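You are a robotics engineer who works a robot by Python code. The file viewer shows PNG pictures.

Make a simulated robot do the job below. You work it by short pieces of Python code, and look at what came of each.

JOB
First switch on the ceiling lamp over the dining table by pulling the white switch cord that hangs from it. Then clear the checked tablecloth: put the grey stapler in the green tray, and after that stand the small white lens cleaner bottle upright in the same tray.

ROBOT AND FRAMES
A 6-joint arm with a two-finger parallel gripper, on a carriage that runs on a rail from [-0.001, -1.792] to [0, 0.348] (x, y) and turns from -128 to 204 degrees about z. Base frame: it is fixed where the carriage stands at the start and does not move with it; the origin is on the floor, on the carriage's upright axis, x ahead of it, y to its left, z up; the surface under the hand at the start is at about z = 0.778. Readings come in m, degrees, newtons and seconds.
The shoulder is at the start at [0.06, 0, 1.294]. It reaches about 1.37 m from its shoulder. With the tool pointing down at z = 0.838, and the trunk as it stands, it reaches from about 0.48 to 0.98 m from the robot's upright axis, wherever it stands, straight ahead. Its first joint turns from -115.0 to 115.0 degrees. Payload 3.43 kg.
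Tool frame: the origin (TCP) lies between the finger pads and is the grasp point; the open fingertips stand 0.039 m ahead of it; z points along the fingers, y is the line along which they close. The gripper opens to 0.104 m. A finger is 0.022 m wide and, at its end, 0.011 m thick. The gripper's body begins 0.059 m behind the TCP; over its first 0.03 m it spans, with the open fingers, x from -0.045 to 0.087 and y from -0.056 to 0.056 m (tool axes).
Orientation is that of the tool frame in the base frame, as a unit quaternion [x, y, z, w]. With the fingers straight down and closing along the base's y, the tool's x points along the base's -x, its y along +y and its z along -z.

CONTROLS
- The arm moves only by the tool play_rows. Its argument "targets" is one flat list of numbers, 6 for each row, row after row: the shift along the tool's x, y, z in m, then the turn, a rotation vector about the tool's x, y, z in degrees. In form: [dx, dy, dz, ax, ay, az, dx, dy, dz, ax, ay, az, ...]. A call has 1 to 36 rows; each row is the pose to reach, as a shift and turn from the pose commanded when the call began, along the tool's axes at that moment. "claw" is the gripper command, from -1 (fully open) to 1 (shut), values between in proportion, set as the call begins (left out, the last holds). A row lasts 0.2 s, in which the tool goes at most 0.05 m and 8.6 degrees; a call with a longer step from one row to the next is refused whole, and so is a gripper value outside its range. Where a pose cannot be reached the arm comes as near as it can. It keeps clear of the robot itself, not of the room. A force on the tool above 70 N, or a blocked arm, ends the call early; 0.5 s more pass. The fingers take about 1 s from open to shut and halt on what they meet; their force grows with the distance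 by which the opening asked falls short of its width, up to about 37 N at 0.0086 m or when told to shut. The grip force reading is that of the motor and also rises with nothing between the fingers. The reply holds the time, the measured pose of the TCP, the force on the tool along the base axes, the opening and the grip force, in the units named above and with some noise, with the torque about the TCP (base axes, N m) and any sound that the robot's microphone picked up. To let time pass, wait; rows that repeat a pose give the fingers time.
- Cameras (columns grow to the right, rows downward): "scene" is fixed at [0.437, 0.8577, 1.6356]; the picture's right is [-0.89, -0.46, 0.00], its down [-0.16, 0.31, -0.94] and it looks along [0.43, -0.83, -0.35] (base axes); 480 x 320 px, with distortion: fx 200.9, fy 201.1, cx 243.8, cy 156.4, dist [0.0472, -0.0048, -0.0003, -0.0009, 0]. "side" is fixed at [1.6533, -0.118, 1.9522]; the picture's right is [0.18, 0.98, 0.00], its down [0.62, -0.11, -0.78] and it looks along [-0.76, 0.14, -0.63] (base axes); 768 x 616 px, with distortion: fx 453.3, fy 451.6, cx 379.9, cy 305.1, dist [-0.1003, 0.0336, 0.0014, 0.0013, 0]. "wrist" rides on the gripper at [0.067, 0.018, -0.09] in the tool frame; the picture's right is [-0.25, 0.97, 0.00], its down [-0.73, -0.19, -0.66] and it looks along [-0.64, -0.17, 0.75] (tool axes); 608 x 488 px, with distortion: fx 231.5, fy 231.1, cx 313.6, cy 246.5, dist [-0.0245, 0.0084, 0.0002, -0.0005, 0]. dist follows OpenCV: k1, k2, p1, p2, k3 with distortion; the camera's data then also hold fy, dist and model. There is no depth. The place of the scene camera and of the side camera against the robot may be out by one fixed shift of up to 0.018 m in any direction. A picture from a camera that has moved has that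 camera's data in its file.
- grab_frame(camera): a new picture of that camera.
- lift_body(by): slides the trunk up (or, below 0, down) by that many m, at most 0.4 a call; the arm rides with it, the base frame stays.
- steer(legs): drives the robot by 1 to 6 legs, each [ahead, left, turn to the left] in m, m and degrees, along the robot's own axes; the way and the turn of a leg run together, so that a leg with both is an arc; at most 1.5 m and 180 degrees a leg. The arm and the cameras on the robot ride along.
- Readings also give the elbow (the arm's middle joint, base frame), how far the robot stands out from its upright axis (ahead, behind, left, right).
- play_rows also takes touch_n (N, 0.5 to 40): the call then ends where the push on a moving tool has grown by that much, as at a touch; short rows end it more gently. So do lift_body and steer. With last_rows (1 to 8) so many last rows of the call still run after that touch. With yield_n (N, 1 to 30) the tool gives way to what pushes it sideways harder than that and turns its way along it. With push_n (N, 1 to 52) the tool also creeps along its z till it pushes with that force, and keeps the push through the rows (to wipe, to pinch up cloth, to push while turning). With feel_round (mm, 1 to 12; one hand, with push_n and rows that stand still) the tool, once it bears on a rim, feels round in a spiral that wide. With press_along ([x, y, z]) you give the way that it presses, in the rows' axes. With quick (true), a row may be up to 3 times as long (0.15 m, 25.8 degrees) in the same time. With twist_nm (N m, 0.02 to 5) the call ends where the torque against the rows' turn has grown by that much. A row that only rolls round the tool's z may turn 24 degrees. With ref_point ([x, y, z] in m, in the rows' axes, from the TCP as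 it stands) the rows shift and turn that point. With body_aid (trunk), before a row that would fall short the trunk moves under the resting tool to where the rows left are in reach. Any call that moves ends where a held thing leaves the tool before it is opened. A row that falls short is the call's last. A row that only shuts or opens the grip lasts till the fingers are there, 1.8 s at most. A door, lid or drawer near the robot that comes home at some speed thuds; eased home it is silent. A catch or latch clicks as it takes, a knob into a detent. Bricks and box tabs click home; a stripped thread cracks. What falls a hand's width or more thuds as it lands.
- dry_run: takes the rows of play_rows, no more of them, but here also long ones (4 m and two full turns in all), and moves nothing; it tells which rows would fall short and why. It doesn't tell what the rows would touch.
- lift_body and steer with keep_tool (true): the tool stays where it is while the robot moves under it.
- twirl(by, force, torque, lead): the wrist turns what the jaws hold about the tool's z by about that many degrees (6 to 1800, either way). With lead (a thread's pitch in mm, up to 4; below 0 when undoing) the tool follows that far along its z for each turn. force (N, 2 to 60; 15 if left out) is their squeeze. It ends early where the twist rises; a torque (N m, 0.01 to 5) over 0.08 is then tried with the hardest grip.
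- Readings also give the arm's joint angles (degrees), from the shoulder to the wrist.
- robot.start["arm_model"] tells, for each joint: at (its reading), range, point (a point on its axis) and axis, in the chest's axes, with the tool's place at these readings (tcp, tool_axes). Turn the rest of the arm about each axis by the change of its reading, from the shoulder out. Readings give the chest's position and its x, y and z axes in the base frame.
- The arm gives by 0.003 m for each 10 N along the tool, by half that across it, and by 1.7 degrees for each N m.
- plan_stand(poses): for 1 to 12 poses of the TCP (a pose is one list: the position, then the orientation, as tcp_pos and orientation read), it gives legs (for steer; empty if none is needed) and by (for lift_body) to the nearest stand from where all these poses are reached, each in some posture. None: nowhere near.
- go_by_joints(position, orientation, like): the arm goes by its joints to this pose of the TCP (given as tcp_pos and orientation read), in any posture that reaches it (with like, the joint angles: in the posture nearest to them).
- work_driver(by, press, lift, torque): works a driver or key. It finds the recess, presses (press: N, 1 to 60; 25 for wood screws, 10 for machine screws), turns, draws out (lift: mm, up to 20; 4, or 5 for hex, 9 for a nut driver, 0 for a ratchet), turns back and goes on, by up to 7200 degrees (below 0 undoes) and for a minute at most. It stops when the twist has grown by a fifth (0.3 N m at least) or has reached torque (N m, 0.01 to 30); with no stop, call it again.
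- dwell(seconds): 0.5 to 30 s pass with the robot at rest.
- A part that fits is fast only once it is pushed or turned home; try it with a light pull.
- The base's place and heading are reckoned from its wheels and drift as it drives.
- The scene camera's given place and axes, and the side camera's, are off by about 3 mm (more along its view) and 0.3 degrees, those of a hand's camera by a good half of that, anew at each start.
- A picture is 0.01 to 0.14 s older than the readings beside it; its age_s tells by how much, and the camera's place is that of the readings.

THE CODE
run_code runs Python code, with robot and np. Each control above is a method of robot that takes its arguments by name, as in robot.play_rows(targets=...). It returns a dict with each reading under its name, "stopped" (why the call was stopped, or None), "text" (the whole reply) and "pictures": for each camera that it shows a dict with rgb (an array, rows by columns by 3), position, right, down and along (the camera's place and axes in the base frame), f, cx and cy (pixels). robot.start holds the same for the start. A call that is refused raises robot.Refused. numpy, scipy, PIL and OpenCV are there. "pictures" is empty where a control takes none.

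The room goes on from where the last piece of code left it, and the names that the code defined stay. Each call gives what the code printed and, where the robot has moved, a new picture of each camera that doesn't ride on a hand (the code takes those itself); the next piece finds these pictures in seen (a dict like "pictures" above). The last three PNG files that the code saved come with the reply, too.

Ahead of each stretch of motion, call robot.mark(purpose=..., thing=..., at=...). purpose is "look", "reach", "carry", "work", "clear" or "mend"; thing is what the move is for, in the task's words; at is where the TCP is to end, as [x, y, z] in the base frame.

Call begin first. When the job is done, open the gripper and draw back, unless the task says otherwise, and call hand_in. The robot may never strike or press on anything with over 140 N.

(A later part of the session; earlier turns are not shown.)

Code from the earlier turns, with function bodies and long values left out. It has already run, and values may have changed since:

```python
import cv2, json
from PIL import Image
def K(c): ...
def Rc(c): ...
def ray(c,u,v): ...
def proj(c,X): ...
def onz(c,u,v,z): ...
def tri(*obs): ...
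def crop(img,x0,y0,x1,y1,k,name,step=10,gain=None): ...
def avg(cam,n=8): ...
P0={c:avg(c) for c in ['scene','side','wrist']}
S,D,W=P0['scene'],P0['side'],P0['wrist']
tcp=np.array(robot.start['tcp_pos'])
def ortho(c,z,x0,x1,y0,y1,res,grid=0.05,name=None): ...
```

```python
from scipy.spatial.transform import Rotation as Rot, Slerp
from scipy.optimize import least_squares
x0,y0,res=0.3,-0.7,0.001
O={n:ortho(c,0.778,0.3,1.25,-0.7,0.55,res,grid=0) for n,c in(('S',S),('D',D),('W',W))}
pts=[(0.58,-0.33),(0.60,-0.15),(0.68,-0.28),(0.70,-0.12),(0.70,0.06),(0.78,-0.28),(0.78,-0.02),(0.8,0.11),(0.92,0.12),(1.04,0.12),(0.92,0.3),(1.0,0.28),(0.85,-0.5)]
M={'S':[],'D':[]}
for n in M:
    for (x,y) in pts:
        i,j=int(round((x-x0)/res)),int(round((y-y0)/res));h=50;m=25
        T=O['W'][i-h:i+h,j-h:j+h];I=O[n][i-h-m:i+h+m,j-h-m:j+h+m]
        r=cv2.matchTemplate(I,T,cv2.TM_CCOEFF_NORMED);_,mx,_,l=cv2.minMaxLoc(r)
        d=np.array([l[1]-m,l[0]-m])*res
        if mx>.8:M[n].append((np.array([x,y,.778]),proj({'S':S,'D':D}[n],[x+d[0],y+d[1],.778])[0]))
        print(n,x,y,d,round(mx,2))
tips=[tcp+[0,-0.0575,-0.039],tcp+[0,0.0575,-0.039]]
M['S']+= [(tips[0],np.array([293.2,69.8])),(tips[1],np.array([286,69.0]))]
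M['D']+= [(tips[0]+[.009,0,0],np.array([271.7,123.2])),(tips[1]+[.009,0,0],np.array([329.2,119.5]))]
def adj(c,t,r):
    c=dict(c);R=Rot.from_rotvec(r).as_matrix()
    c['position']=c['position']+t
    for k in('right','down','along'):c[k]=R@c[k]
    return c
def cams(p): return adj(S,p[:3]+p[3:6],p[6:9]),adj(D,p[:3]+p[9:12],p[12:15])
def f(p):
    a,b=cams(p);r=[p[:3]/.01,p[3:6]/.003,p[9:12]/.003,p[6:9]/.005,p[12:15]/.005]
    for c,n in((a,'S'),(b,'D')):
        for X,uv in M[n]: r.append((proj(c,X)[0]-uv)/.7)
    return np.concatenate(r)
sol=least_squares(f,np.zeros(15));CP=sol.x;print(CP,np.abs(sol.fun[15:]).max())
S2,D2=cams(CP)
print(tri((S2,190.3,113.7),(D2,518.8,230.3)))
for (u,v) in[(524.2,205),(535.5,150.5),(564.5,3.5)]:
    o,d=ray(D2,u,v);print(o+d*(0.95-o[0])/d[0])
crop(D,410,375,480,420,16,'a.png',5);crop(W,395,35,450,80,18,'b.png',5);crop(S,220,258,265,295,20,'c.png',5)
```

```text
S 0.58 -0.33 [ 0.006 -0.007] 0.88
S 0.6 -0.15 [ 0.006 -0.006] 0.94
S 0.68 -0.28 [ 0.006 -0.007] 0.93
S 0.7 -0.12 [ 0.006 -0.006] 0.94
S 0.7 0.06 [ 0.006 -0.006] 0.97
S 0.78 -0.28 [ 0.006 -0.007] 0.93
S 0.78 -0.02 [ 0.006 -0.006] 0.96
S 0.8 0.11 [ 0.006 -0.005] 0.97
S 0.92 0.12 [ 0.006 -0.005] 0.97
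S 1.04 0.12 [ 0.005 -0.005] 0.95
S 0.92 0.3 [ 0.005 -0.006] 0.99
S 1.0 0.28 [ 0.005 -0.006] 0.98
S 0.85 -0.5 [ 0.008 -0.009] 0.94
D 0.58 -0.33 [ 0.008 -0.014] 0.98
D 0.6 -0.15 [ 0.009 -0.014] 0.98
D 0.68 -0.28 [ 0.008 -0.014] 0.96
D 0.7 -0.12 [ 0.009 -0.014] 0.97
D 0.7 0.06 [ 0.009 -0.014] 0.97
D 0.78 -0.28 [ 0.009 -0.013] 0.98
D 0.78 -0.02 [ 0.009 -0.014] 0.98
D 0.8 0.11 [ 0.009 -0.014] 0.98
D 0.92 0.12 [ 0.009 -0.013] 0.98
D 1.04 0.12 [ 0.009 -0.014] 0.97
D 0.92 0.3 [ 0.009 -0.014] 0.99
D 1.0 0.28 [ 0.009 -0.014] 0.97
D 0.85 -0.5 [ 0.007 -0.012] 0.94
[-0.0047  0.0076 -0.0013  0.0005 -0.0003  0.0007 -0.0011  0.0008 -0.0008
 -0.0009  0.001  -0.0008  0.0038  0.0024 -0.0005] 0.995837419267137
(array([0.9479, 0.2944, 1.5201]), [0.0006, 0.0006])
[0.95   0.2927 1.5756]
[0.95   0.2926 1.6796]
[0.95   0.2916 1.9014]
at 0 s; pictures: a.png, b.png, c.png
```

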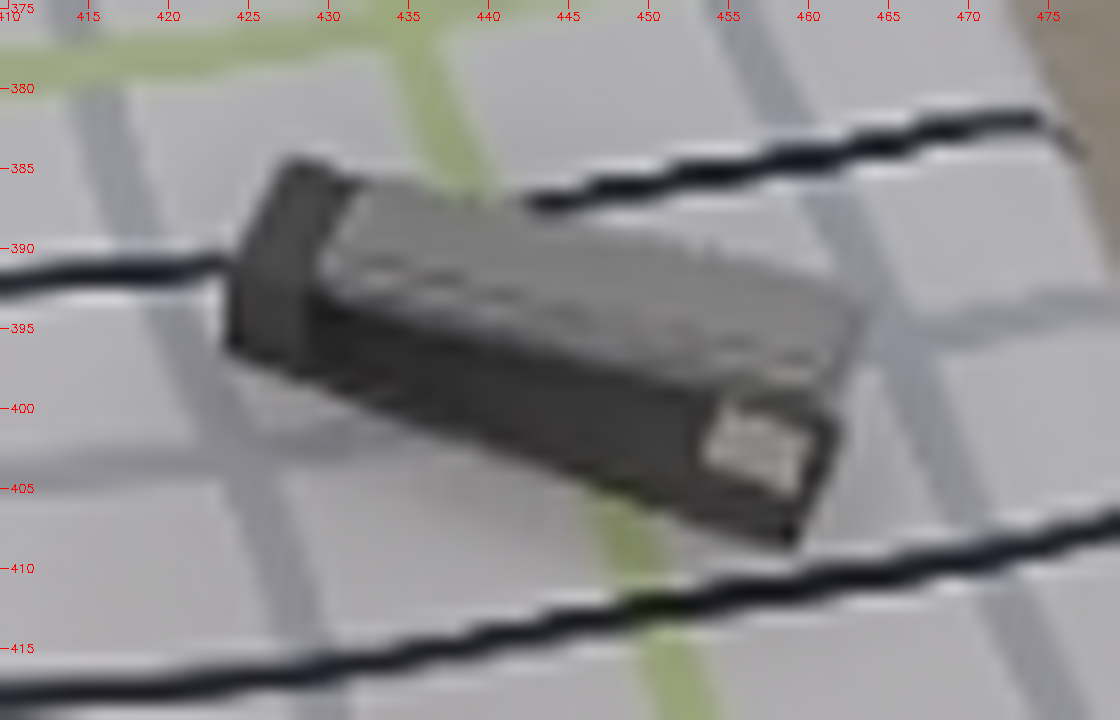

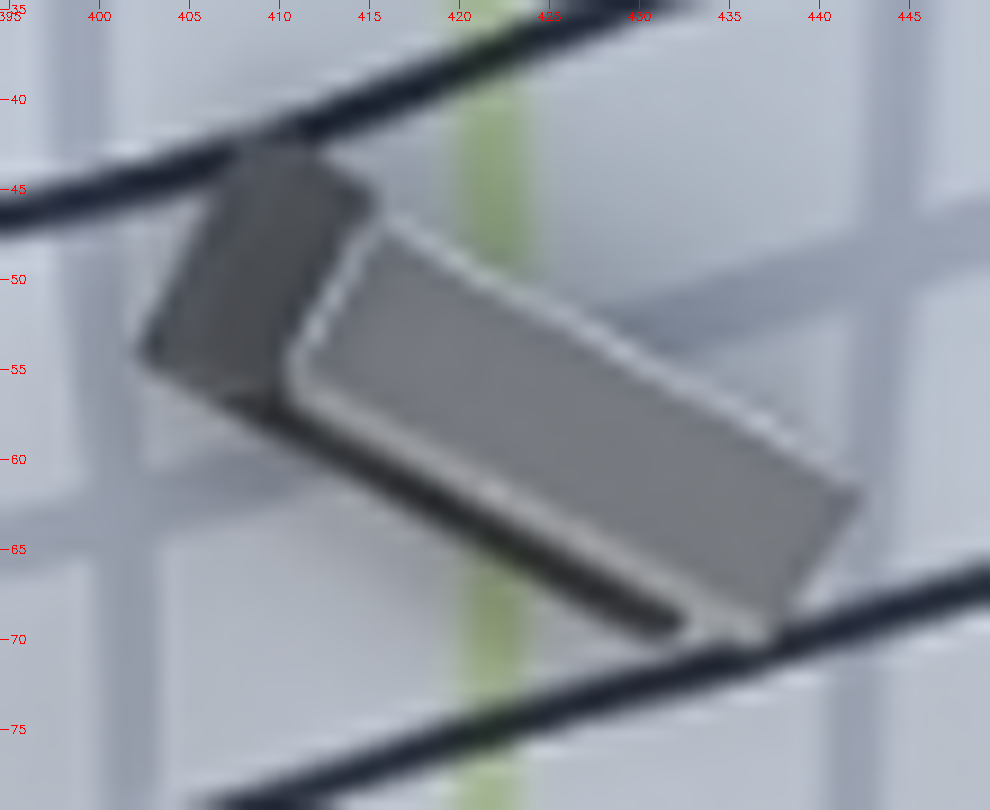

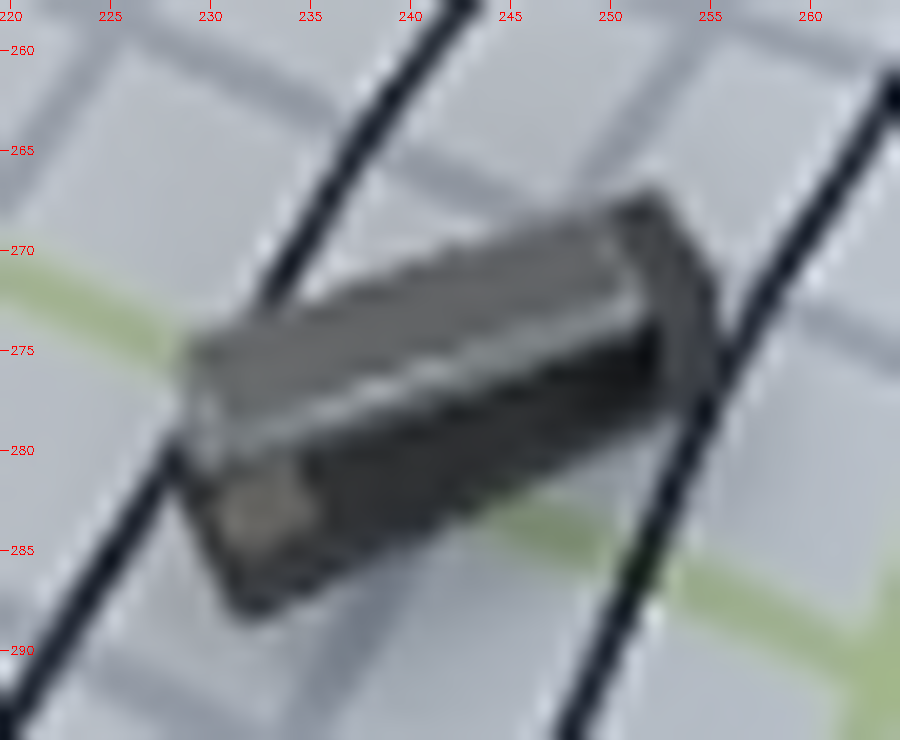

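```python
print('stapler',[onz(c,u,v,.779) for c,u,v in[(D2,423.3,396.5),(W,402,54.3),(D2,459,409),(W,431,70.3),(S2,232,288.8),(S2,255.5,277.5)]])
print('top',tri((D2,463.7,393.3),(W,442.3,62),(S2,230.3,279.5)), tri((D2,428,384),(W,410.5,42),(S2,255.3,271.5)))
print('bottle top',tri((D2,207,396),(W,213.5,111)),onz(D2,215,420,.778),onz(W,222.5,104.5,.778))
print('tissue',[tri((D2,*a),(W,*b)) for a,b in[((267.5,447.5),(283,156.5)),((306,449),(310,156)),((300,484),(311,180.5)),((259,482),(285,181.5))]])
print('torch',tri((D2,312.5,440.5),(W,312,143)))
print('holder',[tri((D2,*a),(W,*b)) for a,b in[((343.5,441.5),(336.5,155)),((364.5,452.5),(351,163.5)),((318.5,475.5),(323,181)),((366.5,453),(354.3,174.3)),((349,478),(343,192))]])
am=robot.start['arm_model']
def fk(q,chest=(0,0,1.2946)):
    T=np.eye(4);pts=[]
    for i in range(7):
        ax=np.array(am['axis'][i]);p=np.array(am['point'][i])
        pts.append(T[:3,:3]@p+T[:3,3]+chest)
        if i==2: continue
        R=Rot.from_rotvec(ax/np.linalg.norm(ax)*np.radians(q[i]-am['at'][i])).as_matrix()
        A=np.eye(4);A[:3,:3]=R;A[:3,3]=p-R@p;T=T@A
    return T[:3,:3]@am['tcp']+T[:3,3]+chest,Rot.from_matrix(T[:3,:3]@np.array(am['tool_axes']).T),pts
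def ik(p,R,q0,chest=(0,0,1.2946)):
    def g(q):
        a,b,_=fk(q,chest);return np.r_[(a-p)*1000,(b*R.inv()).as_rotvec()*300,(q-np.array(q0))*.003]
    s=least_squares(g,np.array(q0,float));return s.x,np.abs(s.fun[:6]).max()
RD=Rot.from_quat([0,1,0,0])
def ori(yaw,tilt=0): # tilt: fingers from straight down toward the yaw heading
    return Rot.from_euler('z',yaw,degrees=True)*Rot.from_euler('y',-tilt,degrees=True)*RD
cmd=[np.array([0.7033,-0.0964,1.7167]),RD]
def rows_of(poses):
    p0,R0=cmd;out=[]
    for p,R in poses: out+=list(R0.inv().apply(p-p0))+list((R0.inv()*R).as_rotvec(degrees=True))
    return [float(v) for v in out]
def path(wps,v=0.04,w=7.5,blend=0.06,start=None,ease=True):
    st=start or cmd
    ps=[np.array(st[0])]+[np.array(p,float) for p,_ in wps];Rs=[st[1]]+[R for _,R in wps]
    t=[0]
    for i in range(1,len(ps)): t.append(t[-1]+max(np.linalg.norm(ps[i]-ps[i-1])/v,np.degrees((Rs[i]*Rs[i-1].inv()).magnitude())/w,1e-3))
    t=np.array(t);ps=np.array(ps);sl=Slerp(t,Rot.concatenate(Rs))
    lin=lambda s:np.array([np.interp(s,t,ps[:,k]) for k in range(3)])
    def pos(s):
        for i in range(1,len(t)-1):
            b=min(blend/v,(t[i]-t[i-1])/2,(t[i+1]-t[i])/2)
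            if abs(s-t[i])<b:
                u=(s-t[i]+b)/(2*b);return (1-u)**2*lin(t[i]-b)+2*u*(1-u)*ps[i]+u*u*lin(t[i]+b)
        return lin(s)
    n=int(np.ceil(t[-1]))
    if ease:
        n=int(np.ceil(t[-1]+1.0));wt=np.ones(n);wt[0]=wt[-1]=.5
    else: wt=np.ones(n)
    ss=np.minimum(np.cumsum(wt)/wt.sum()*t[-1],t[-1])
    return [(pos(s),sl(s)) for s in ss]
def play(poses,**kw):
    global last
    r=robot.play_rows(targets=rows_of(poses),**kw);last=r
    if r['stopped']: cmd[0]=np.array(r['tcp_pos']);cmd[1]=Rot.from_quat(r['orientation'])
    else: cmd[0]=np.array(poses[-1][0]);cmd[1]=poses[-1][1]
    print(r['text']);print('err',np.array(r['tcp_pos'])-cmd[0],(Rot.from_quat(r['orientation'])*cmd[1].inv()).as_rotvec(degrees=True))
    return r
cord=np.array([0.948,0.294,1.555]);yawc=np.degrees(np.arctan2(cord[1],cord[0]-.06))
Rcord=ori(yawc,75);hd=np.array([np.cos(np.radians(yawc)),np.sin(np.radians(yawc)),0])
pre=cord-0.10*hd+[0,0,0.01]
for tl in(90,75,65):
    q=am['at'];print(tl)
    for p,R in path([(pre,ori(yawc,tl))]):
        q,e=ik(p,R,q);print(p,q.round(0),round(e,1))
```

```text
stapler [array([0.7241, 0.2114, 0.779 ]), array([0.7259, 0.2116, 0.779 ]), array([0.7955, 0.3114, 0.779 ]), array([0.7972, 0.3113, 0.779 ]), array([0.7684, 0.3276, 0.779 ]), array([0.699 , 0.2323, 0.779 ])]
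top (array([0.7754, 0.3276, 0.8294]), [0.0003, 0.0002, 0.0005]) (array([0.7002, 0.2305, 0.8113]), [0.0011, 0.0022, 0.0016])
bottle top (array([ 0.7069, -0.4564,  0.9006]), [0.0005, 0.0005]) [ 0.702 -0.462  0.778] [ 0.7056 -0.4617  0.778 ]
tissue [(array([ 0.9173, -0.2763,  0.9007]), [0.0001, 0.0001]), (array([ 0.9411, -0.1743,  0.9036]), [0.0002, 0.0002]), (array([ 1.04  , -0.1964,  0.9028]), [0.0004, 0.0004]), (array([ 1.0169, -0.3003,  0.9024]), [0.0024, 0.0024])]
torch (array([ 0.9025, -0.1561,  0.8824]), [0.0003, 0.0003])
holder [(array([ 0.9533, -0.0743,  0.9307]), [0.0, 0.0]), (array([ 0.9978, -0.0263,  0.9338]), [0.0007, 0.0007]), (array([ 1.0414, -0.1471,  0.9316]), [0.0002, 0.0002]), (array([ 1.0254, -0.024 ,  0.9734]), [0.0003, 0.0003]), (array([ 1.0862, -0.0767,  0.9754]), [0.0009, 0.0009])]
90
[ 0.7091 -0.0826  1.7109] [ 8. 11.  0. 89.  1. 76. -8.] 0.0
[ 0.7206 -0.055   1.6992] [ 6. 10.  0. 93.  3. 67. -8.] 0.0
[ 0.7321 -0.0274  1.6875] [ 4.  9.  0. 96.  5. 58. -8.] 0.0
[0.7436 0.0002 1.6759] [  2.   8.   0. 100.   7.  48.  -9.] 0.0
[0.7551 0.0279 1.6642] [ -1.   8.   0. 103.   9.  38. -10.] 0.0
[0.7667 0.0555 1.6525] [ -3.   8.   0. 107.  13.  28. -13.] 0.0
[0.7782 0.0831 1.6408] [ -5.   8.   0. 110.  19.  18. -19.] 0.0
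[0.7897 0.1107 1.6292] [ -7.   9.   0. 113.  42.   8. -41.] 0.0
[0.8012 0.1383 1.6175] [  -9.   11.    0.  116.  141.    7. -140.] 0.0
[0.8127 0.1659 1.6058] [ -12.   13.    0.  118.  169.   17. -167.] 0.0
[0.8243 0.1935 1.5942] [ -14.   15.    0.  120.  175.   28. -174.] 0.0
[0.8358 0.2212 1.5825] [ -16.   18.    0.  121.  178.   38. -177.] 0.0
[0.8473 0.2488 1.5708] [ -17.   21.    0.  121.  180.   49. -179.] 0.0
[0.8531 0.2626 1.565 ] [ -18.   23.   -0.  121.  180.   54. -180.] 0.0
75
[ 0.7101 -0.0801  1.7098] [ 7. 11.  0. 89.  1. 76. -8.] 0.0
[ 0.7237 -0.0474  1.696 ] [ 5. 10.  0. 93.  3. 67. -8.] 0.0
[ 0.7373 -0.0148  1.6822] [ 3. 10.  0. 96.  5. 58. -8.] 0.0
[0.751  0.0178 1.6684] [ -0.   9.   0. 100.   6.  48.  -8.] 0.0
[0.7646 0.0505 1.6546] [ -3.   9.   0. 103.   8.  38.  -9.] 0.0
[0.7782 0.0831 1.6408] [ -5.   9.   0. 106.  11.  27. -11.] 0.0
[0.7918 0.1157 1.6271] [ -8.  10.   0. 109.  15.  17. -15.] 0.0
[0.8054 0.1484 1.6133] [-10.  12.   0. 112.  33.   7. -33.] 0.0
[0.819  0.181  1.5995] [ -13.   13.    0.  114.  154.    6. -153.] 0.0
[0.8326 0.2136 1.5857] [ -15.   16.    0.  116.  175.   16. -174.] 0.0
[0.8463 0.2463 1.5719] [ -17.   19.    0.  117.  179.   27. -179.] 0.0
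[0.8531 0.2626 1.565 ] [ -18.   20.    0.  117.  180.   32. -180.] 0.0
65
[ 0.7101 -0.0801  1.7098] [ 7. 12. -0. 89.  1. 77. -8.] 0.0
[ 0.7237 -0.0474  1.696 ] [ 5. 11. -0. 92.  2. 69. -8.] 0.0
[ 0.7373 -0.0148  1.6822] [ 2. 10. -0. 95.  4. 60. -8.] 0.0
[0.751  0.0178 1.6684] [-0. 10. -0. 98.  5. 52. -8.] 0.0
[0.7646 0.0505 1.6546] [ -3.  10.  -0. 101.   6.  43.  -8.] 0.0
[0.7782 0.0831 1.6408] [ -5.  10.  -0. 104.   8.  34.  -8.] 0.0
[0.7918 0.1157 1.6271] [ -8.  11.  -0. 106.   9.  25.  -9.] 0.0
[0.8054 0.1484 1.6133] [-10.  12.  -0. 108.  12.  16. -12.] 0.0
[0.819  0.181  1.5995] [-13.  14.  -0. 110.  23.   6. -22.] 0.0
[0.8326 0.2136 1.5857] [-15.  16.  -0. 112. -23.  -4.  23.] 0.0
[0.8463 0.2463 1.5719] [-17.  18.  -0. 113.  -2. -13.   2.] 0.0
[0.8531 0.2626 1.565 ] [-18.  19.  -0. 113.   0. -17.   0.] 0.0
at 0 s; pictures: none, as the robot has not moved
```

```python
robot.mark(purpose="reach",thing="white switch cord",at=cord.tolist())
r=robot.go_by_joints(position=pre.tolist(),orientation=Rcord.as_quat().tolist(),like=[-18,20,0,117,0,-32,0])
print(r['text']);cmd[:]=[pre.copy(),Rcord]
W1=avg('wrist',4)
print(proj(W1,[[0.948,0.294,z] for z in(1.52,1.555,1.7,1.9,2.1)]))
crop(W1,0,0,608,488,2,'a.png',50)
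```

```text
time_s: 4.8
tcp_pos: [0.853, 0.2624, 1.5652]
orientation: [-0.126, 0.783, 0.094, 0.602]
contact_force: [0.7, -0.7, 0.0]
torque: [0.0, 0.0, 0.0]
gripper_width: 0.104
grip_force: 0.0
joint angles: [-18.4, 20.2, 0.0, 117.0, 0.3, -32.3, -0.5]
elbow: [0.3256, 0.0868, 1.925]
trunk travel left (down, up): [-0.909, 0.081]
robot x, y, heading: [-0.0028, 0.001, -0.0]
stands out: [0.911, 0.252, 0.578, 2.022]
chest position: [-0.0003, -0.0001, 1.2949]
chest axes: [[1.0, 0.0, -0.0001], [0.0, 1.0, 0.0], [0.0001, 0.0, 1.0]]
[[307.3563 131.8814]
 [317.6349 175.7434]
 [347.7775 305.4695]
 [371.183  407.2655]
 [385.1376 468.0753]]
at 5 s; pictures: scene, side, a.png
```

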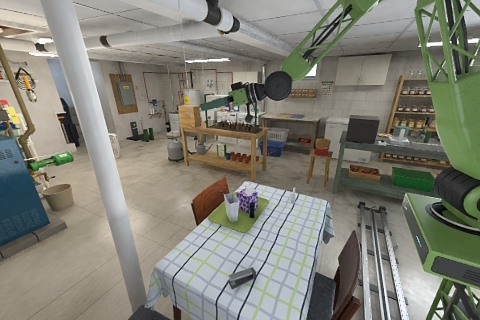

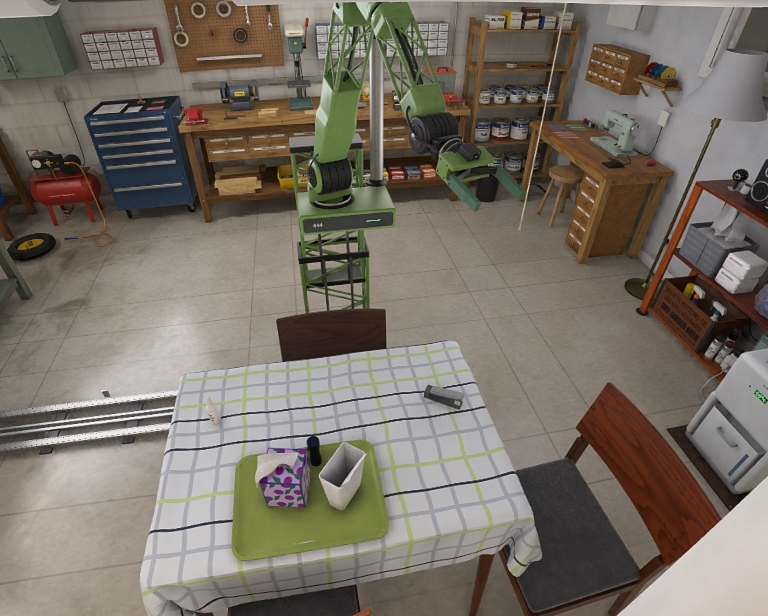

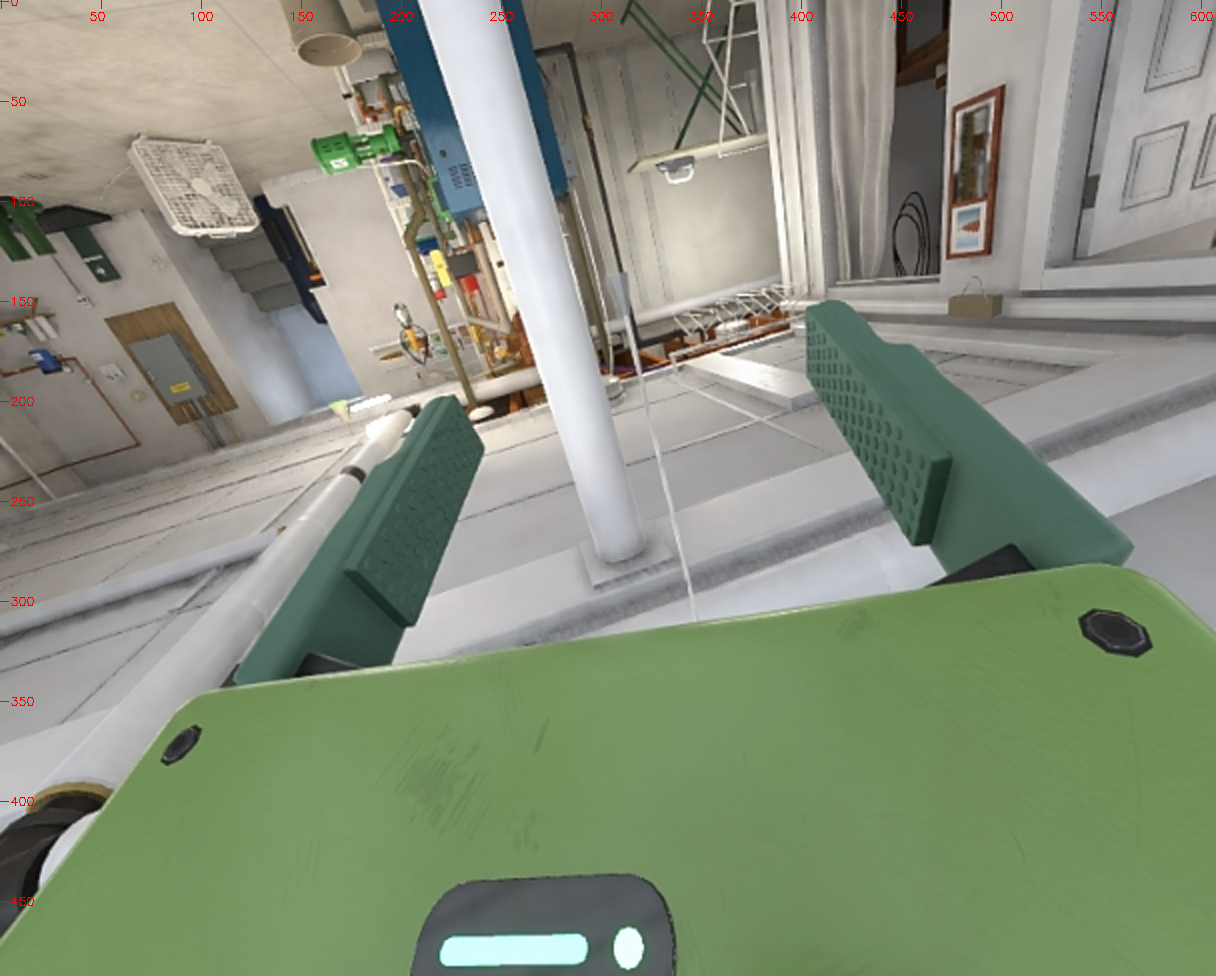

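```python
def totool(c,u,v,axis,val,pose=None):
    p,R=pose or cmd;o,d=ray(c,u,v);o=R.inv().apply(o-p);d=R.inv().apply(d);return o+d*(val-o[axis])/d[axis]
print([totool(W1,u,v,1,y) for u,v,y in[(178,286,-.052),(228,198,-.052),(466,229,.052),(403,154,.052)]])
print(tri((S2,190.3,113.3),(D2,518.8,229.5),(W1,307.5,137)))
S1,D1=avg('scene'),avg('side')
g=np.array([0.948,0.294,1.557])-Rcord.apply([0,0,0.012])
r=play(path([(g,Rcord)],v=0.025),claw=0.3)
W2=avg('wrist',4);crop(W2,0,0,608,488,2,'a.png',50)
print(proj(W2,[[0.948,0.294,z] for z in(1.523,1.557,1.6)]))
```

```text
[array([ 0.0103, -0.052 , -0.0315]), array([ 0.01  , -0.052 ,  0.0388]), array([ 0.0148,  0.052 , -0.0342]), array([0.0142, 0.052 , 0.0311])]
(array([0.9486, 0.2935, 1.5225]), [0.0014, 0.0005, 0.0012])
time_s: 6.3
tcp_pos: [0.9367, 0.2899, 1.5614]
orientation: [-0.127, 0.783, 0.096, 0.601]
contact_force: [-0.6, 0.6, -0.6]
torque: [-0.01, 0.01, 0.0]
gripper_width: 0.0368
grip_force: 0.0
joint angles: [-18.3, 26.2, 0.0, 106.4, 0.1, -27.6, -0.2]
elbow: [0.39, 0.113, 1.8928]
joints allow a turn about the tool's z of: [170.0, -170.0]
trunk travel left (down, up): [-0.909, 0.081]
robot x, y, heading: [-0.0028, 0.001, -0.0]
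stands out: [0.974, 0.252, 0.578, 2.022]
chest position: [-0.0002, -0.0002, 1.2949]
chest axes: [[1.0, 0.0, -0.0001], [0.0, 1.0, 0.0], [0.0001, 0.0, 1.0]]
err [-0.0003 -0.0005  0.0013] [-0.1276 -0.0374  0.0052]
[[295.5529 149.8375]
 [313.2547 217.3069]
 [330.5129 283.2858]]
at 6 s; pictures: scene, side, a.png
```

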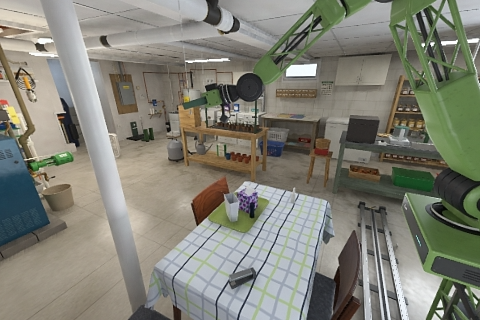

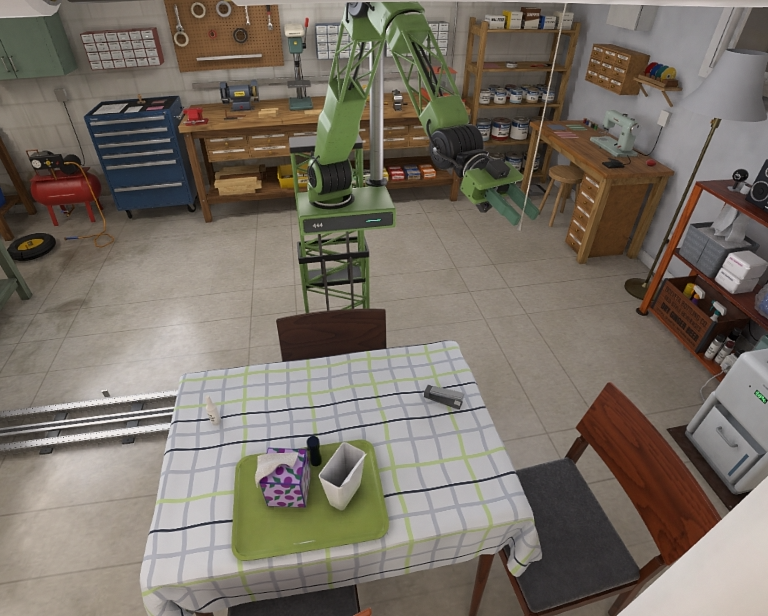

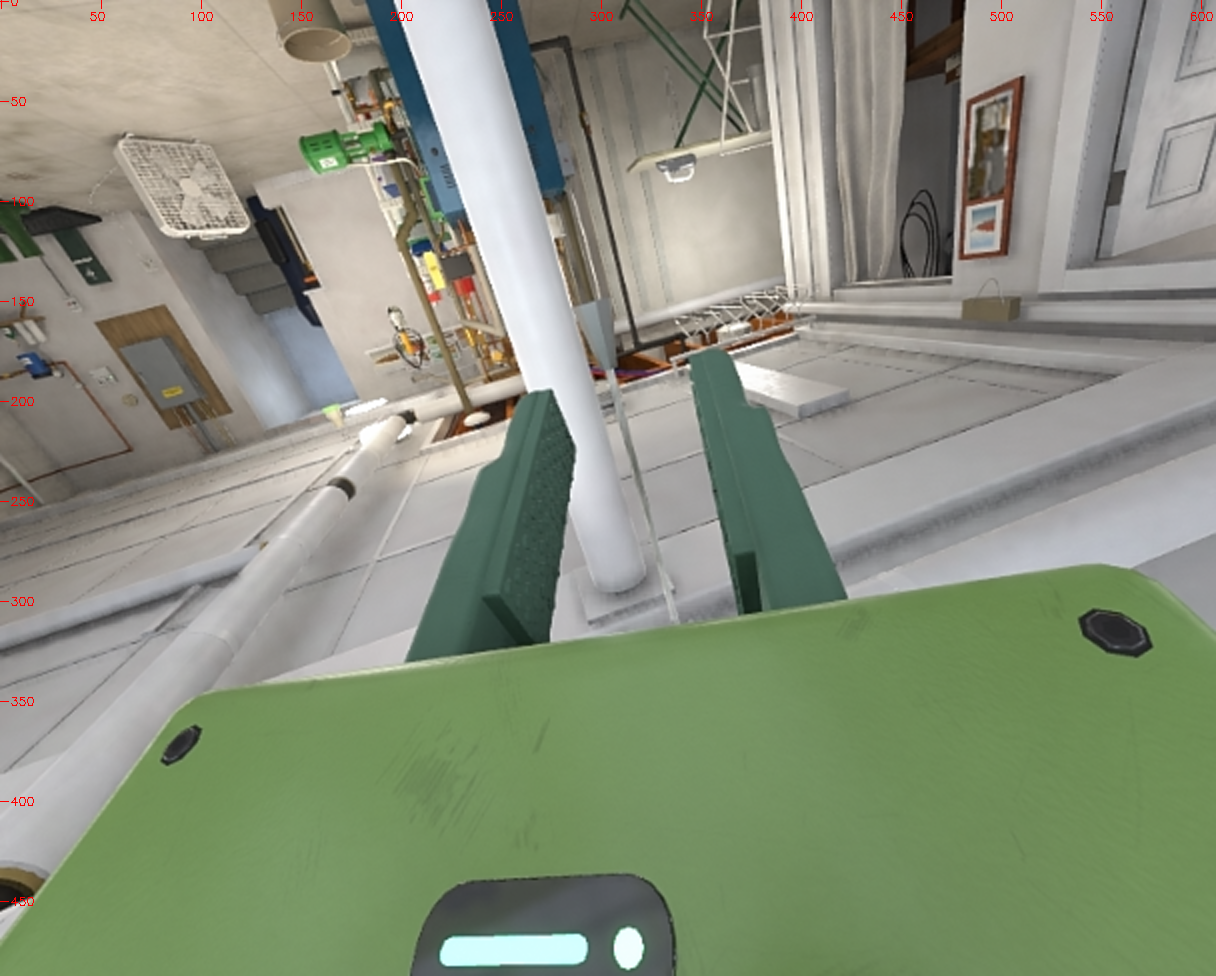

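```python
Sb,Db=avg('scene'),avg('side')
r=play([tuple(cmd)],claw=1)
robot.mark(purpose="work",thing="white switch cord",at=(g-[0,0,0.04]).tolist())
r=play([(g-[0,0,0.004*i],Rcord) for i in range(1,11)],touch_n=15)
W3=avg('wrist',2);crop(W3,0,0,608,488,2,'a.png',50)
```

```text
time_s: 7.0
tcp_pos: [0.9391, 0.2902, 1.5609]
orientation: [-0.126, 0.784, 0.096, 0.601]
contact_force: [3.8, -3.1, -0.3]
mean force: [1.48, -0.98, -0.03]
torque: [0.0, -0.02, -0.04]
gripper_width: 0.0037
grip_force: 33.9
joint angles: [-18.3, 26.3, 0.0, 106.3, 0.2, -27.6, -0.3]
elbow: [0.39, 0.113, 1.8928]
joints allow a turn about the tool's z of: [170.0, -170.0]
trunk travel left (down, up): [-0.909, 0.081]
robot x, y, heading: [-0.0028, 0.001, -0.0]
stands out: [0.963, 0.251, 0.578, 2.022]
chest position: [-0.0001, -0.0005, 1.2949]
chest axes: [[1.0, -0.0003, -0.0002], [0.0003, 1.0, 0.0002], [0.0002, -0.0002, 1.0]]
err [ 0.0021 -0.0002  0.0008] [-0.0697  0.0425 -0.0989]
time_s: 9.4
tcp_pos: [0.9373, 0.2887, 1.5354]
orientation: [-0.126, 0.781, 0.097, 0.603]
contact_force: [3.4, -2.2, 4.7]
torque: [-0.04, 0.18, -0.06]
gripper_width: 0.0037
grip_force: 33.9
joint angles: [-18.3, 27.6, 0.0, 107.7, 0.1, -30.7, -0.2]
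elbow: [0.404, 0.114, 1.881]
joints allow a turn about the tool's z of: [170.0, -170.0]
trunk travel left (down, up): [-0.91, 0.08]
robot x, y, heading: [-0.0028, 0.001, -0.0]
stands out: [0.963, 0.252, 0.578, 2.022]
chest position: [-0.0004, -0.0004, 1.2947]
chest axes: [[1.0, 0.0, 0.0], [0.0, 1.0, 0.0002], [0.0, -0.0002, 1.0]]
heard: click
stopped in row 9: the force on the tool changed by as much as was asked; the commanded pose now lies on the row's line, as far along as the tool got
err [0. 0. 0.] [0. 0. 0.]
at 9 s; pictures: scene, side, a.png
```

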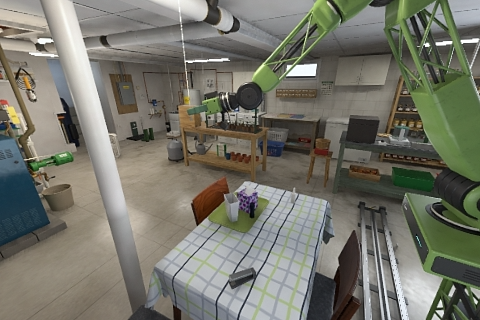

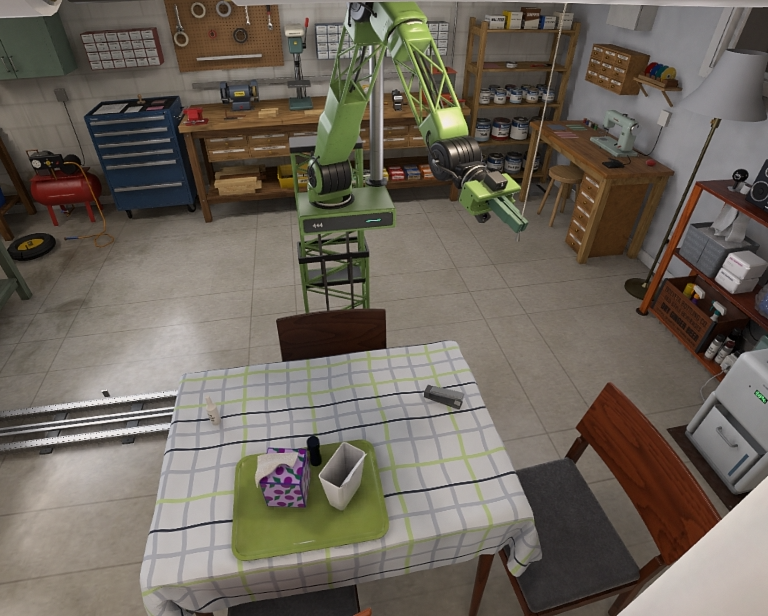

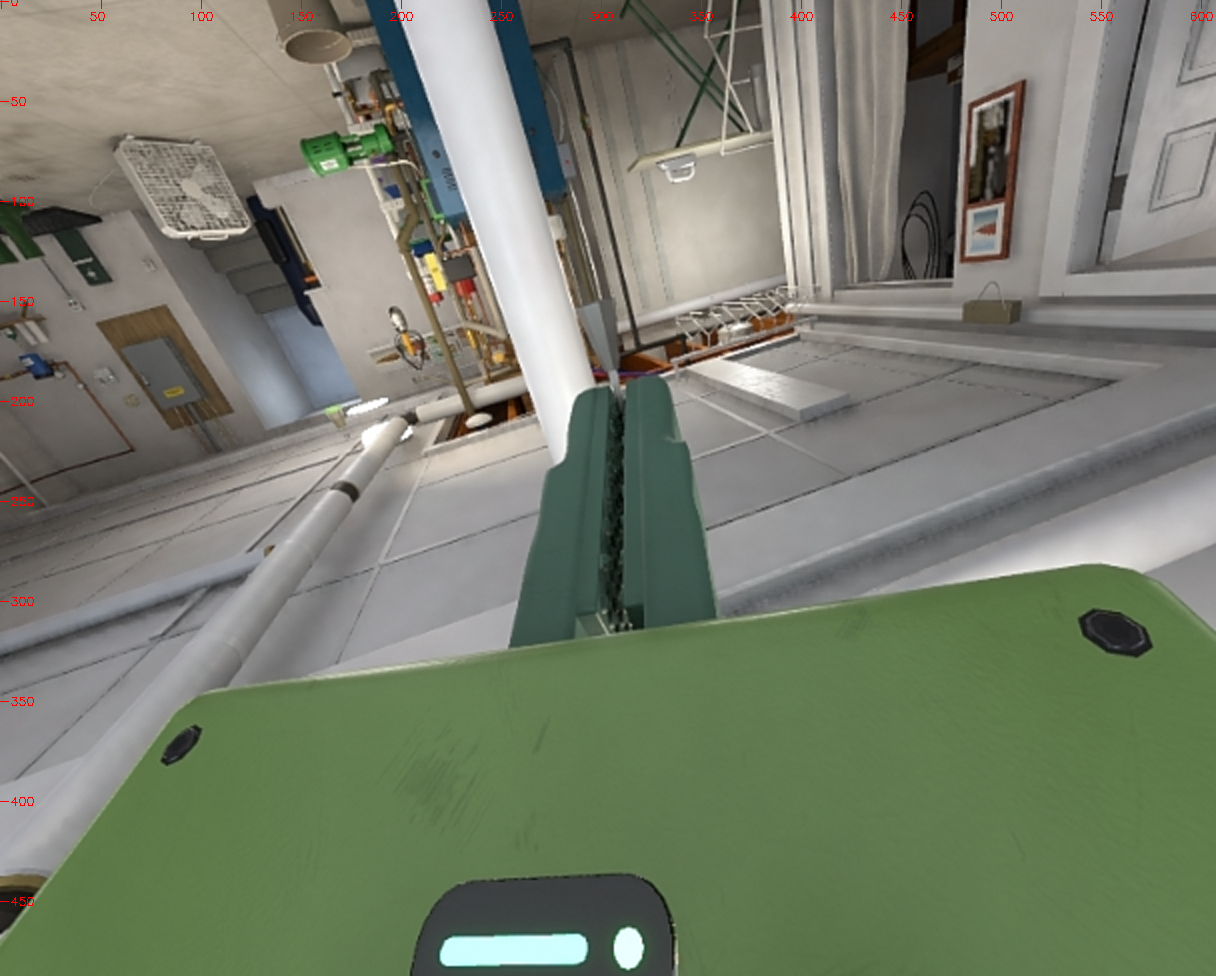

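```python
cmd[:]=[np.array([g[0],g[1],1.535]),Rcord]
robot.mark(purpose="work",thing="white switch cord",at=g.tolist())
r=play(path([(g,Rcord)],v=0.009))
robot.mark(purpose="clear",thing="white switch cord",at=pre.tolist())
r=play([tuple(cmd)],claw=-0.45)
print('tissue',[tri((D2,*a),(W,*b)) for a,b in[((257,455.5),(278.5,163)),((257,487),(285,184)),((297,452),(305,159.5)),((293,467),(305,171))]])
st=np.array([0.7475,0.271,0.822]);Rst=ori(54.6)
qa,e=ik(st+[0,0,0.13],Rst,[-21,40,0,100,0,40,30]);print(qa,e)
qb,e=ik(np.array([1.10,-0.285,0.826]),ori(90),[15,85,0,30,0,60,-100]);print(qb,e)
print(robot.dry_run(targets=rows_of([(pre,Rcord),(st+[0,0,0.13],Rst),(np.array([1.10,-0.285,1.05]),ori(90)),(np.array([1.10,-0.285,0.826]),ori(90))]))['text'])
```

```text
time_s: 10.6
tcp_pos: [0.938, 0.2893, 1.56]
orientation: [-0.126, 0.783, 0.095, 0.602]
contact_force: [1.8, -2.5, 0.9]
torque: [-0.05, 0.26, -0.03]
gripper_width: 0.0037
grip_force: 34.8
joint angles: [-18.3, 26.3, 0.0, 106.3, 0.1, -27.7, -0.2]
elbow: [0.3892, 0.1094, 1.8944]
joints allow a turn about the tool's z of: [170.0, -170.0]
trunk travel left (down, up): [-0.91, 0.08]
robot x, y, heading: [-0.0028, 0.001, -0.0]
stands out: [0.963, 0.252, 0.578, 2.022]
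chest position: [-0.0004, -0.0004, 1.2948]
chest axes: [[1.0, 0.0, 0.0], [0.0, 1.0, 0.0002], [0.0, -0.0002, 1.0]]
err [ 0.001  -0.0011 -0.0001] [-0.1339 -0.1305 -0.1645]
time_s: 11.6
tcp_pos: [0.9375, 0.2909, 1.5597]
orientation: [-0.126, 0.783, 0.096, 0.602]
contact_force: [0.5, -0.1, 0.9]
mean force: [0.34, -0.82, 0.09]
torque: [0.0, 0.03, 0.0]
gripper_width: 0.0755
grip_force: 0.0
joint angles: [-18.4, 26.3, 0.0, 106.3, 0.4, -27.7, -0.3]
elbow: [0.3875, 0.1097, 1.891]
joints allow a turn about the tool's z of: [170.0, -170.0]
trunk travel left (down, up): [-0.91, 0.08]
robot x, y, heading: [-0.0028, 0.001, -0.0]
stands out: [0.987, 0.252, 0.578, 2.022]
chest position: [-0.0004, -0.0002, 1.2949]
chest axes: [[1.0, 0.0, 0.0], [0.0, 1.0, 0.0], [0.0, 0.0, 1.0]]
err [ 0.0005  0.0005 -0.0004] [-0.0442 -0.116  -0.0956]
tissue [(array([ 0.9372, -0.3033,  0.8999]), [0.001, 0.001]), (array([ 1.0286, -0.3051,  0.8999]), [0.0019, 0.0019]), (array([ 0.9483, -0.1973,  0.9064]), [0.0011, 0.0011]), (array([ 0.9923, -0.2097,  0.908 ]), [0.0009, 0.0009])]
[-21.506   58.8465  -0.     111.2969  -0.0007   9.8466 -33.0833] 0.0006396668371141205
[  15.3326   86.215     0.       42.7682   -0.       51.0068 -105.3226] 5.706653049564005e-05
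would fall short: row 3, 4 (row 3: joint 4 at its end (1 is at the shoulder); short by 0.665 m and 40.0 degrees; another posture of the arm reaches the last pose; with body_aid the robot looks for a place from which the rows are in reach)
at 12 s; pictures: scene, side
```

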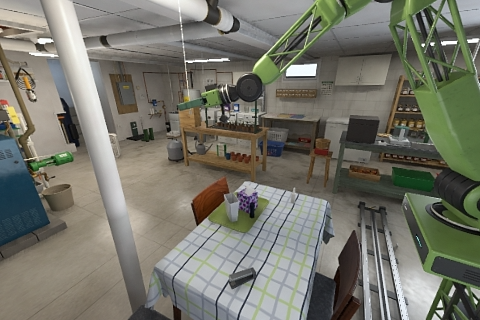

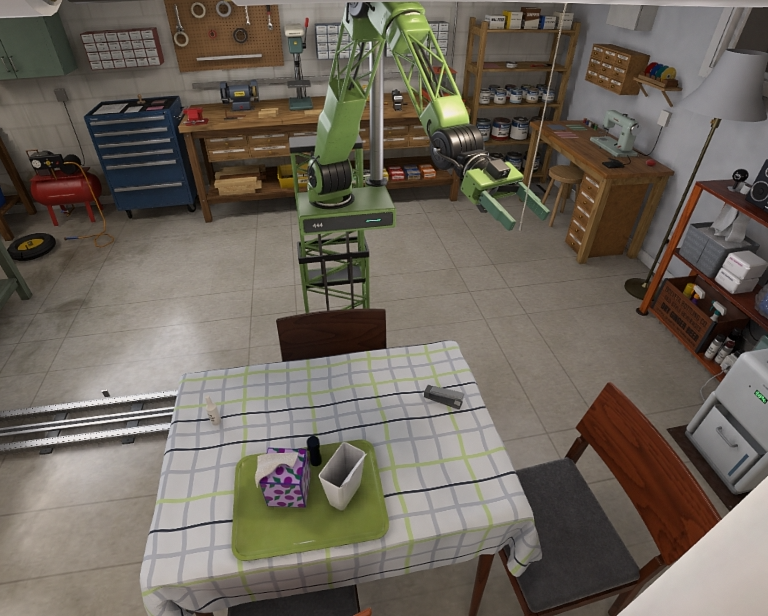

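```python
Sa,Da=avg('scene'),avg('side')
for n,a,b in(('side',Da,Db),):
    print('table/floor before',b['rgb'][420:500,400:480].mean()/b['rgb'][240:330,60:200].mean(),'after',a['rgb'][420:500,400:480].mean()/a['rgb'][240:330,60:200].mean())
print('chest',tri((D2,395,226),(S2,425,271)),tri((D2,301,217),(S2,406,193)))
print('chair',tri((D2,277,319),(S2,354,229)),tri((D2,385,309),(S2,359,277)))
for dz in(-0.15,-0.2,-0.25,-0.3):
    ch=(0,0,1.2946+dz)
    for p,R,q in[(st,Rst,[-21,40,0,100,0,40,-30]),(np.array([1.10,-0.285,0.826]),ori(90),[15,85,0,30,0,60,-100]),(np.array([.705,-.46,.86]),ori(-35),[35,40,0,100,0,40,0])]:
        qq,e=ik(p,R,q,ch);print(dz,qq.round(0),fk(qq,ch)[2][3])
```

```text
table/floor before 1.2482900442866116 after 1.2931749617543835
chest (array([0.1741, 0.2247, 1.1125]), [0.0002, 0.0002]) (array([ 0.1763, -0.1201,  1.1857]), [0.0003, 0.0003])
chair (array([ 0.3114, -0.2533,  0.8415]), [0.0022, 0.0022]) (array([0.3221, 0.1387, 0.8751]), [0.0348, 0.0348])
-0.15 [-22.  57.  -0. 112.  -0.  11. -33.] [0.6231 0.222  1.4791]
-0.15 [  15.   75.   -0.   51.   -0.   54. -105.] [ 0.7151 -0.1795  1.2741]
-0.15 [ 36.  56.   0. 105.  -0.  19.  -0.] [ 0.546  -0.3466  1.4936]
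-0.2 [-22.  53.  -0. 112.  -0.  14. -33.] [0.5998 0.2128 1.4708]
-0.2 [  15.   72.    0.   52.   -0.   56. -105.] [ 0.7076 -0.1774  1.2601]
-0.2 [ 36.  52.  -0. 105.  -0.  23.  -0.] [ 0.5266 -0.3327  1.4816]
-0.25 [-22.  49.  -0. 113.  -0.  18. -33.] [0.5745 0.2028 1.4598]
-0.25 [  15.   70.    0.   52.   -0.   58. -105.] [ 0.699  -0.1751  1.2427]
-0.25 [ 36.  49.  -0. 105.  -0.  26.  -0.] [ 0.5059 -0.318   1.4669]
-0.3 [-22.  45.   0. 113.  -0.  22. -33.] [0.5475 0.1922 1.4459]
-0.3 [  15.   67.    0.   52.   -0.   61. -105.] [ 0.6898 -0.1726  1.222 ]
-0.3 [ 36.  45.   0. 105.  -0.  30.  -0.] [ 0.4843 -0.3026  1.4491]
at 12 s; pictures: none, as the robot has not moved
```

```python
robot.mark(purpose="clear",thing="white switch cord",at=(g-[0,0,0.25]).tolist())
r=robot.lift_body(by=-0.25);print(r['text'])
assert not r['stopped']
CH=np.array(r['chest position'])
robot.mark(purpose="reach",thing="grey stapler",at=st.tolist())
p=st+[0,0,0.10];qa,e=ik(p,Rst,[-21,40,0,100,0,40,-30],CH)
r=robot.go_by_joints(position=p.tolist(),orientation=Rst.as_quat().tolist(),like=qa.tolist());print(r['text']);cmd[:]=[p,Rst]
W4=avg('wrist',4);crop(W4,0,0,608,488,2,'a.png',50)
ortho(W4,0.78,0.65,0.85,0.17,0.37,0.00025,grid=0.02,name='b.png');
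```

```text
time_s: 15.0
tcp_pos: [0.9377, 0.2901, 1.3112]
orientation: [-0.126, 0.783, 0.096, 0.602]
contact_force: [0.1, 0.2, -0.1]
torque: [0.02, -0.03, 0.01]
gripper_width: 0.0755
grip_force: 0.1
joint angles: [-18.4, 26.2, 0.0, 106.3, 0.3, -27.6, -0.3]
elbow: [0.3873, 0.1103, 1.6421]
trunk travel left (down, up): [-0.66, 0.33]
robot x, y, heading: [-0.0028, 0.001, -0.0]
stands out: [0.987, 0.252, 0.578, 2.022]
chest position: [0.0005, 0.001, 1.0438]
chest axes: [[1.0, 0.0, 0.0], [0.0, 1.0, 0.0], [0.0, 0.0, 1.0]]
Traceback (most recent call last):
  File "code12", line 8, in <module>
    r=robot.go_by_joints(position=p.tolist(),orientation=Rst.as_quat().tolist(),like=qa.tolist());print(r['text']);cmd[:]=[p,Rst]
Refused: it found no way there; nothing moved
at 15 s; pictures: scene, side
```

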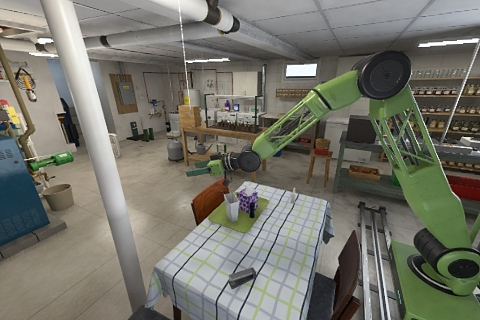

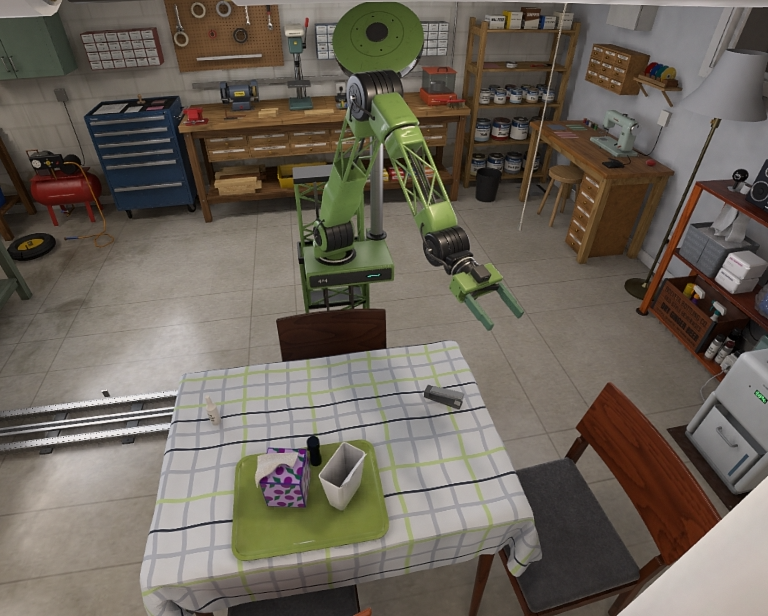

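```python
print(qa,e)
q0=np.array(r['joint angles']);cmd[:]=[g+[0.0005,0,-0.2495],Rcord]
qs,_=ik(cmd[0],Rcord,q0,CH);print(qs)
n=14;wt=np.ones(n);wt[0]=wt[-1]=.5;ss=np.cumsum(wt)/wt.sum()
poses=[fk(qs+(qa-qs)*s,CH)[:2] for s in ss];poses[-1]=(p,Rst)
prev=cmd
for a in poses:
    print(a[0],round(np.linalg.norm(a[0]-prev[0]),3),round(np.degrees((a[1]*prev[1].inv()).magnitude()),1));prev=a
print(robot.dry_run(targets=rows_of(poses+[(st,Rst),(st+[0,0,.2],Rst),(np.array([1.10,-0.285,1.05]),ori(90)),(np.array([1.10,-0.285,0.826]),ori(90))]))['text'])
```

```text
[-21.4479  41.6362  -0.     112.1257  -0.      26.2281 -33.1421] 3.439015113693902e-05
[-18.2353  26.149    0.     106.3503  -0.1584 -27.5094   0.1232]
[0.9361 0.292  1.2914] 0.019 3.2
[0.9315 0.2945 1.2534] 0.038 6.3
[0.9246 0.2963 1.2163] 0.038 6.4
[0.9154 0.2973 1.1802] 0.037 6.4
[0.9042 0.2974 1.1454] 0.037 6.4
[0.891  0.2968 1.112 ] 0.036 6.4
[0.876  0.2954 1.0803] 0.035 6.4
[0.8594 0.2933 1.0503] 0.034 6.4
[0.8414 0.2905 1.0222] 0.034 6.4
[0.8221 0.2871 0.9962] 0.033 6.4
[0.8017 0.2831 0.9722] 0.032 6.4
[0.7805 0.2786 0.9504] 0.031 6.4
[0.7586 0.2736 0.9309] 0.03 6.4
[0.7475 0.271  0.922 ] 0.014 3.2
would fall short: row 13, 14, 15, 16 (row 13: the arm would meet the robot's body; short by 0.016 m and 3.0 degrees; another posture of the arm reaches the last pose; with body_aid the robot looks for a place from which the rows are in reach)
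at 15 s; pictures: scene, side
```

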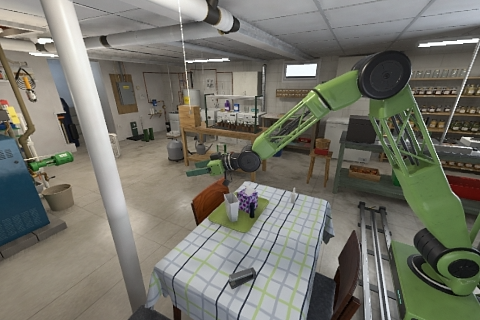

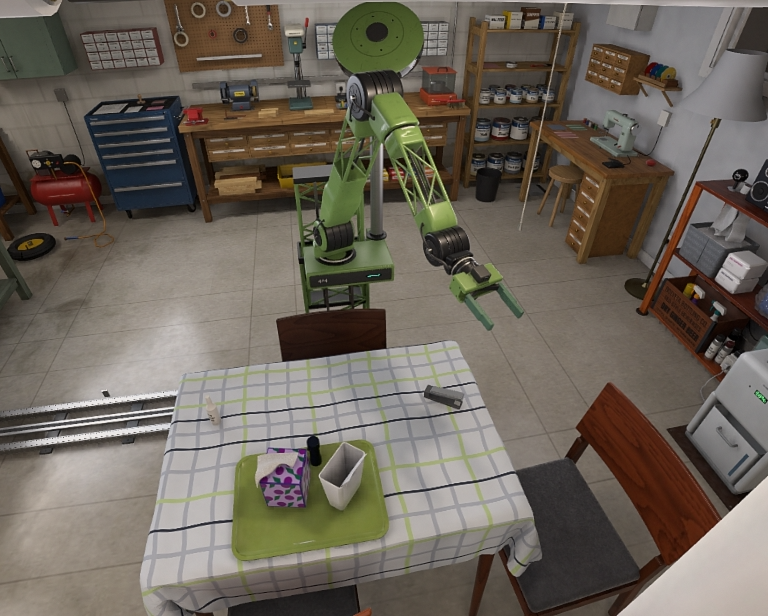

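```python
pl=lambda p,R:list(map(float,p))+R.as_quat().tolist()
print(robot.plan_stand(poses=[pl(st,Rst),pl(st+[0,0,.2],Rst),pl([1.10,-0.285,1.05],ori(90)),pl([1.10,-0.285,0.826],ori(90)),pl([.705,-.46,.86],ori(-30)),pl([.905,-.05,.865],ori(0))])['text'])
```

```text
legs: None
by: None
at 15 s; pictures: scene, side
```

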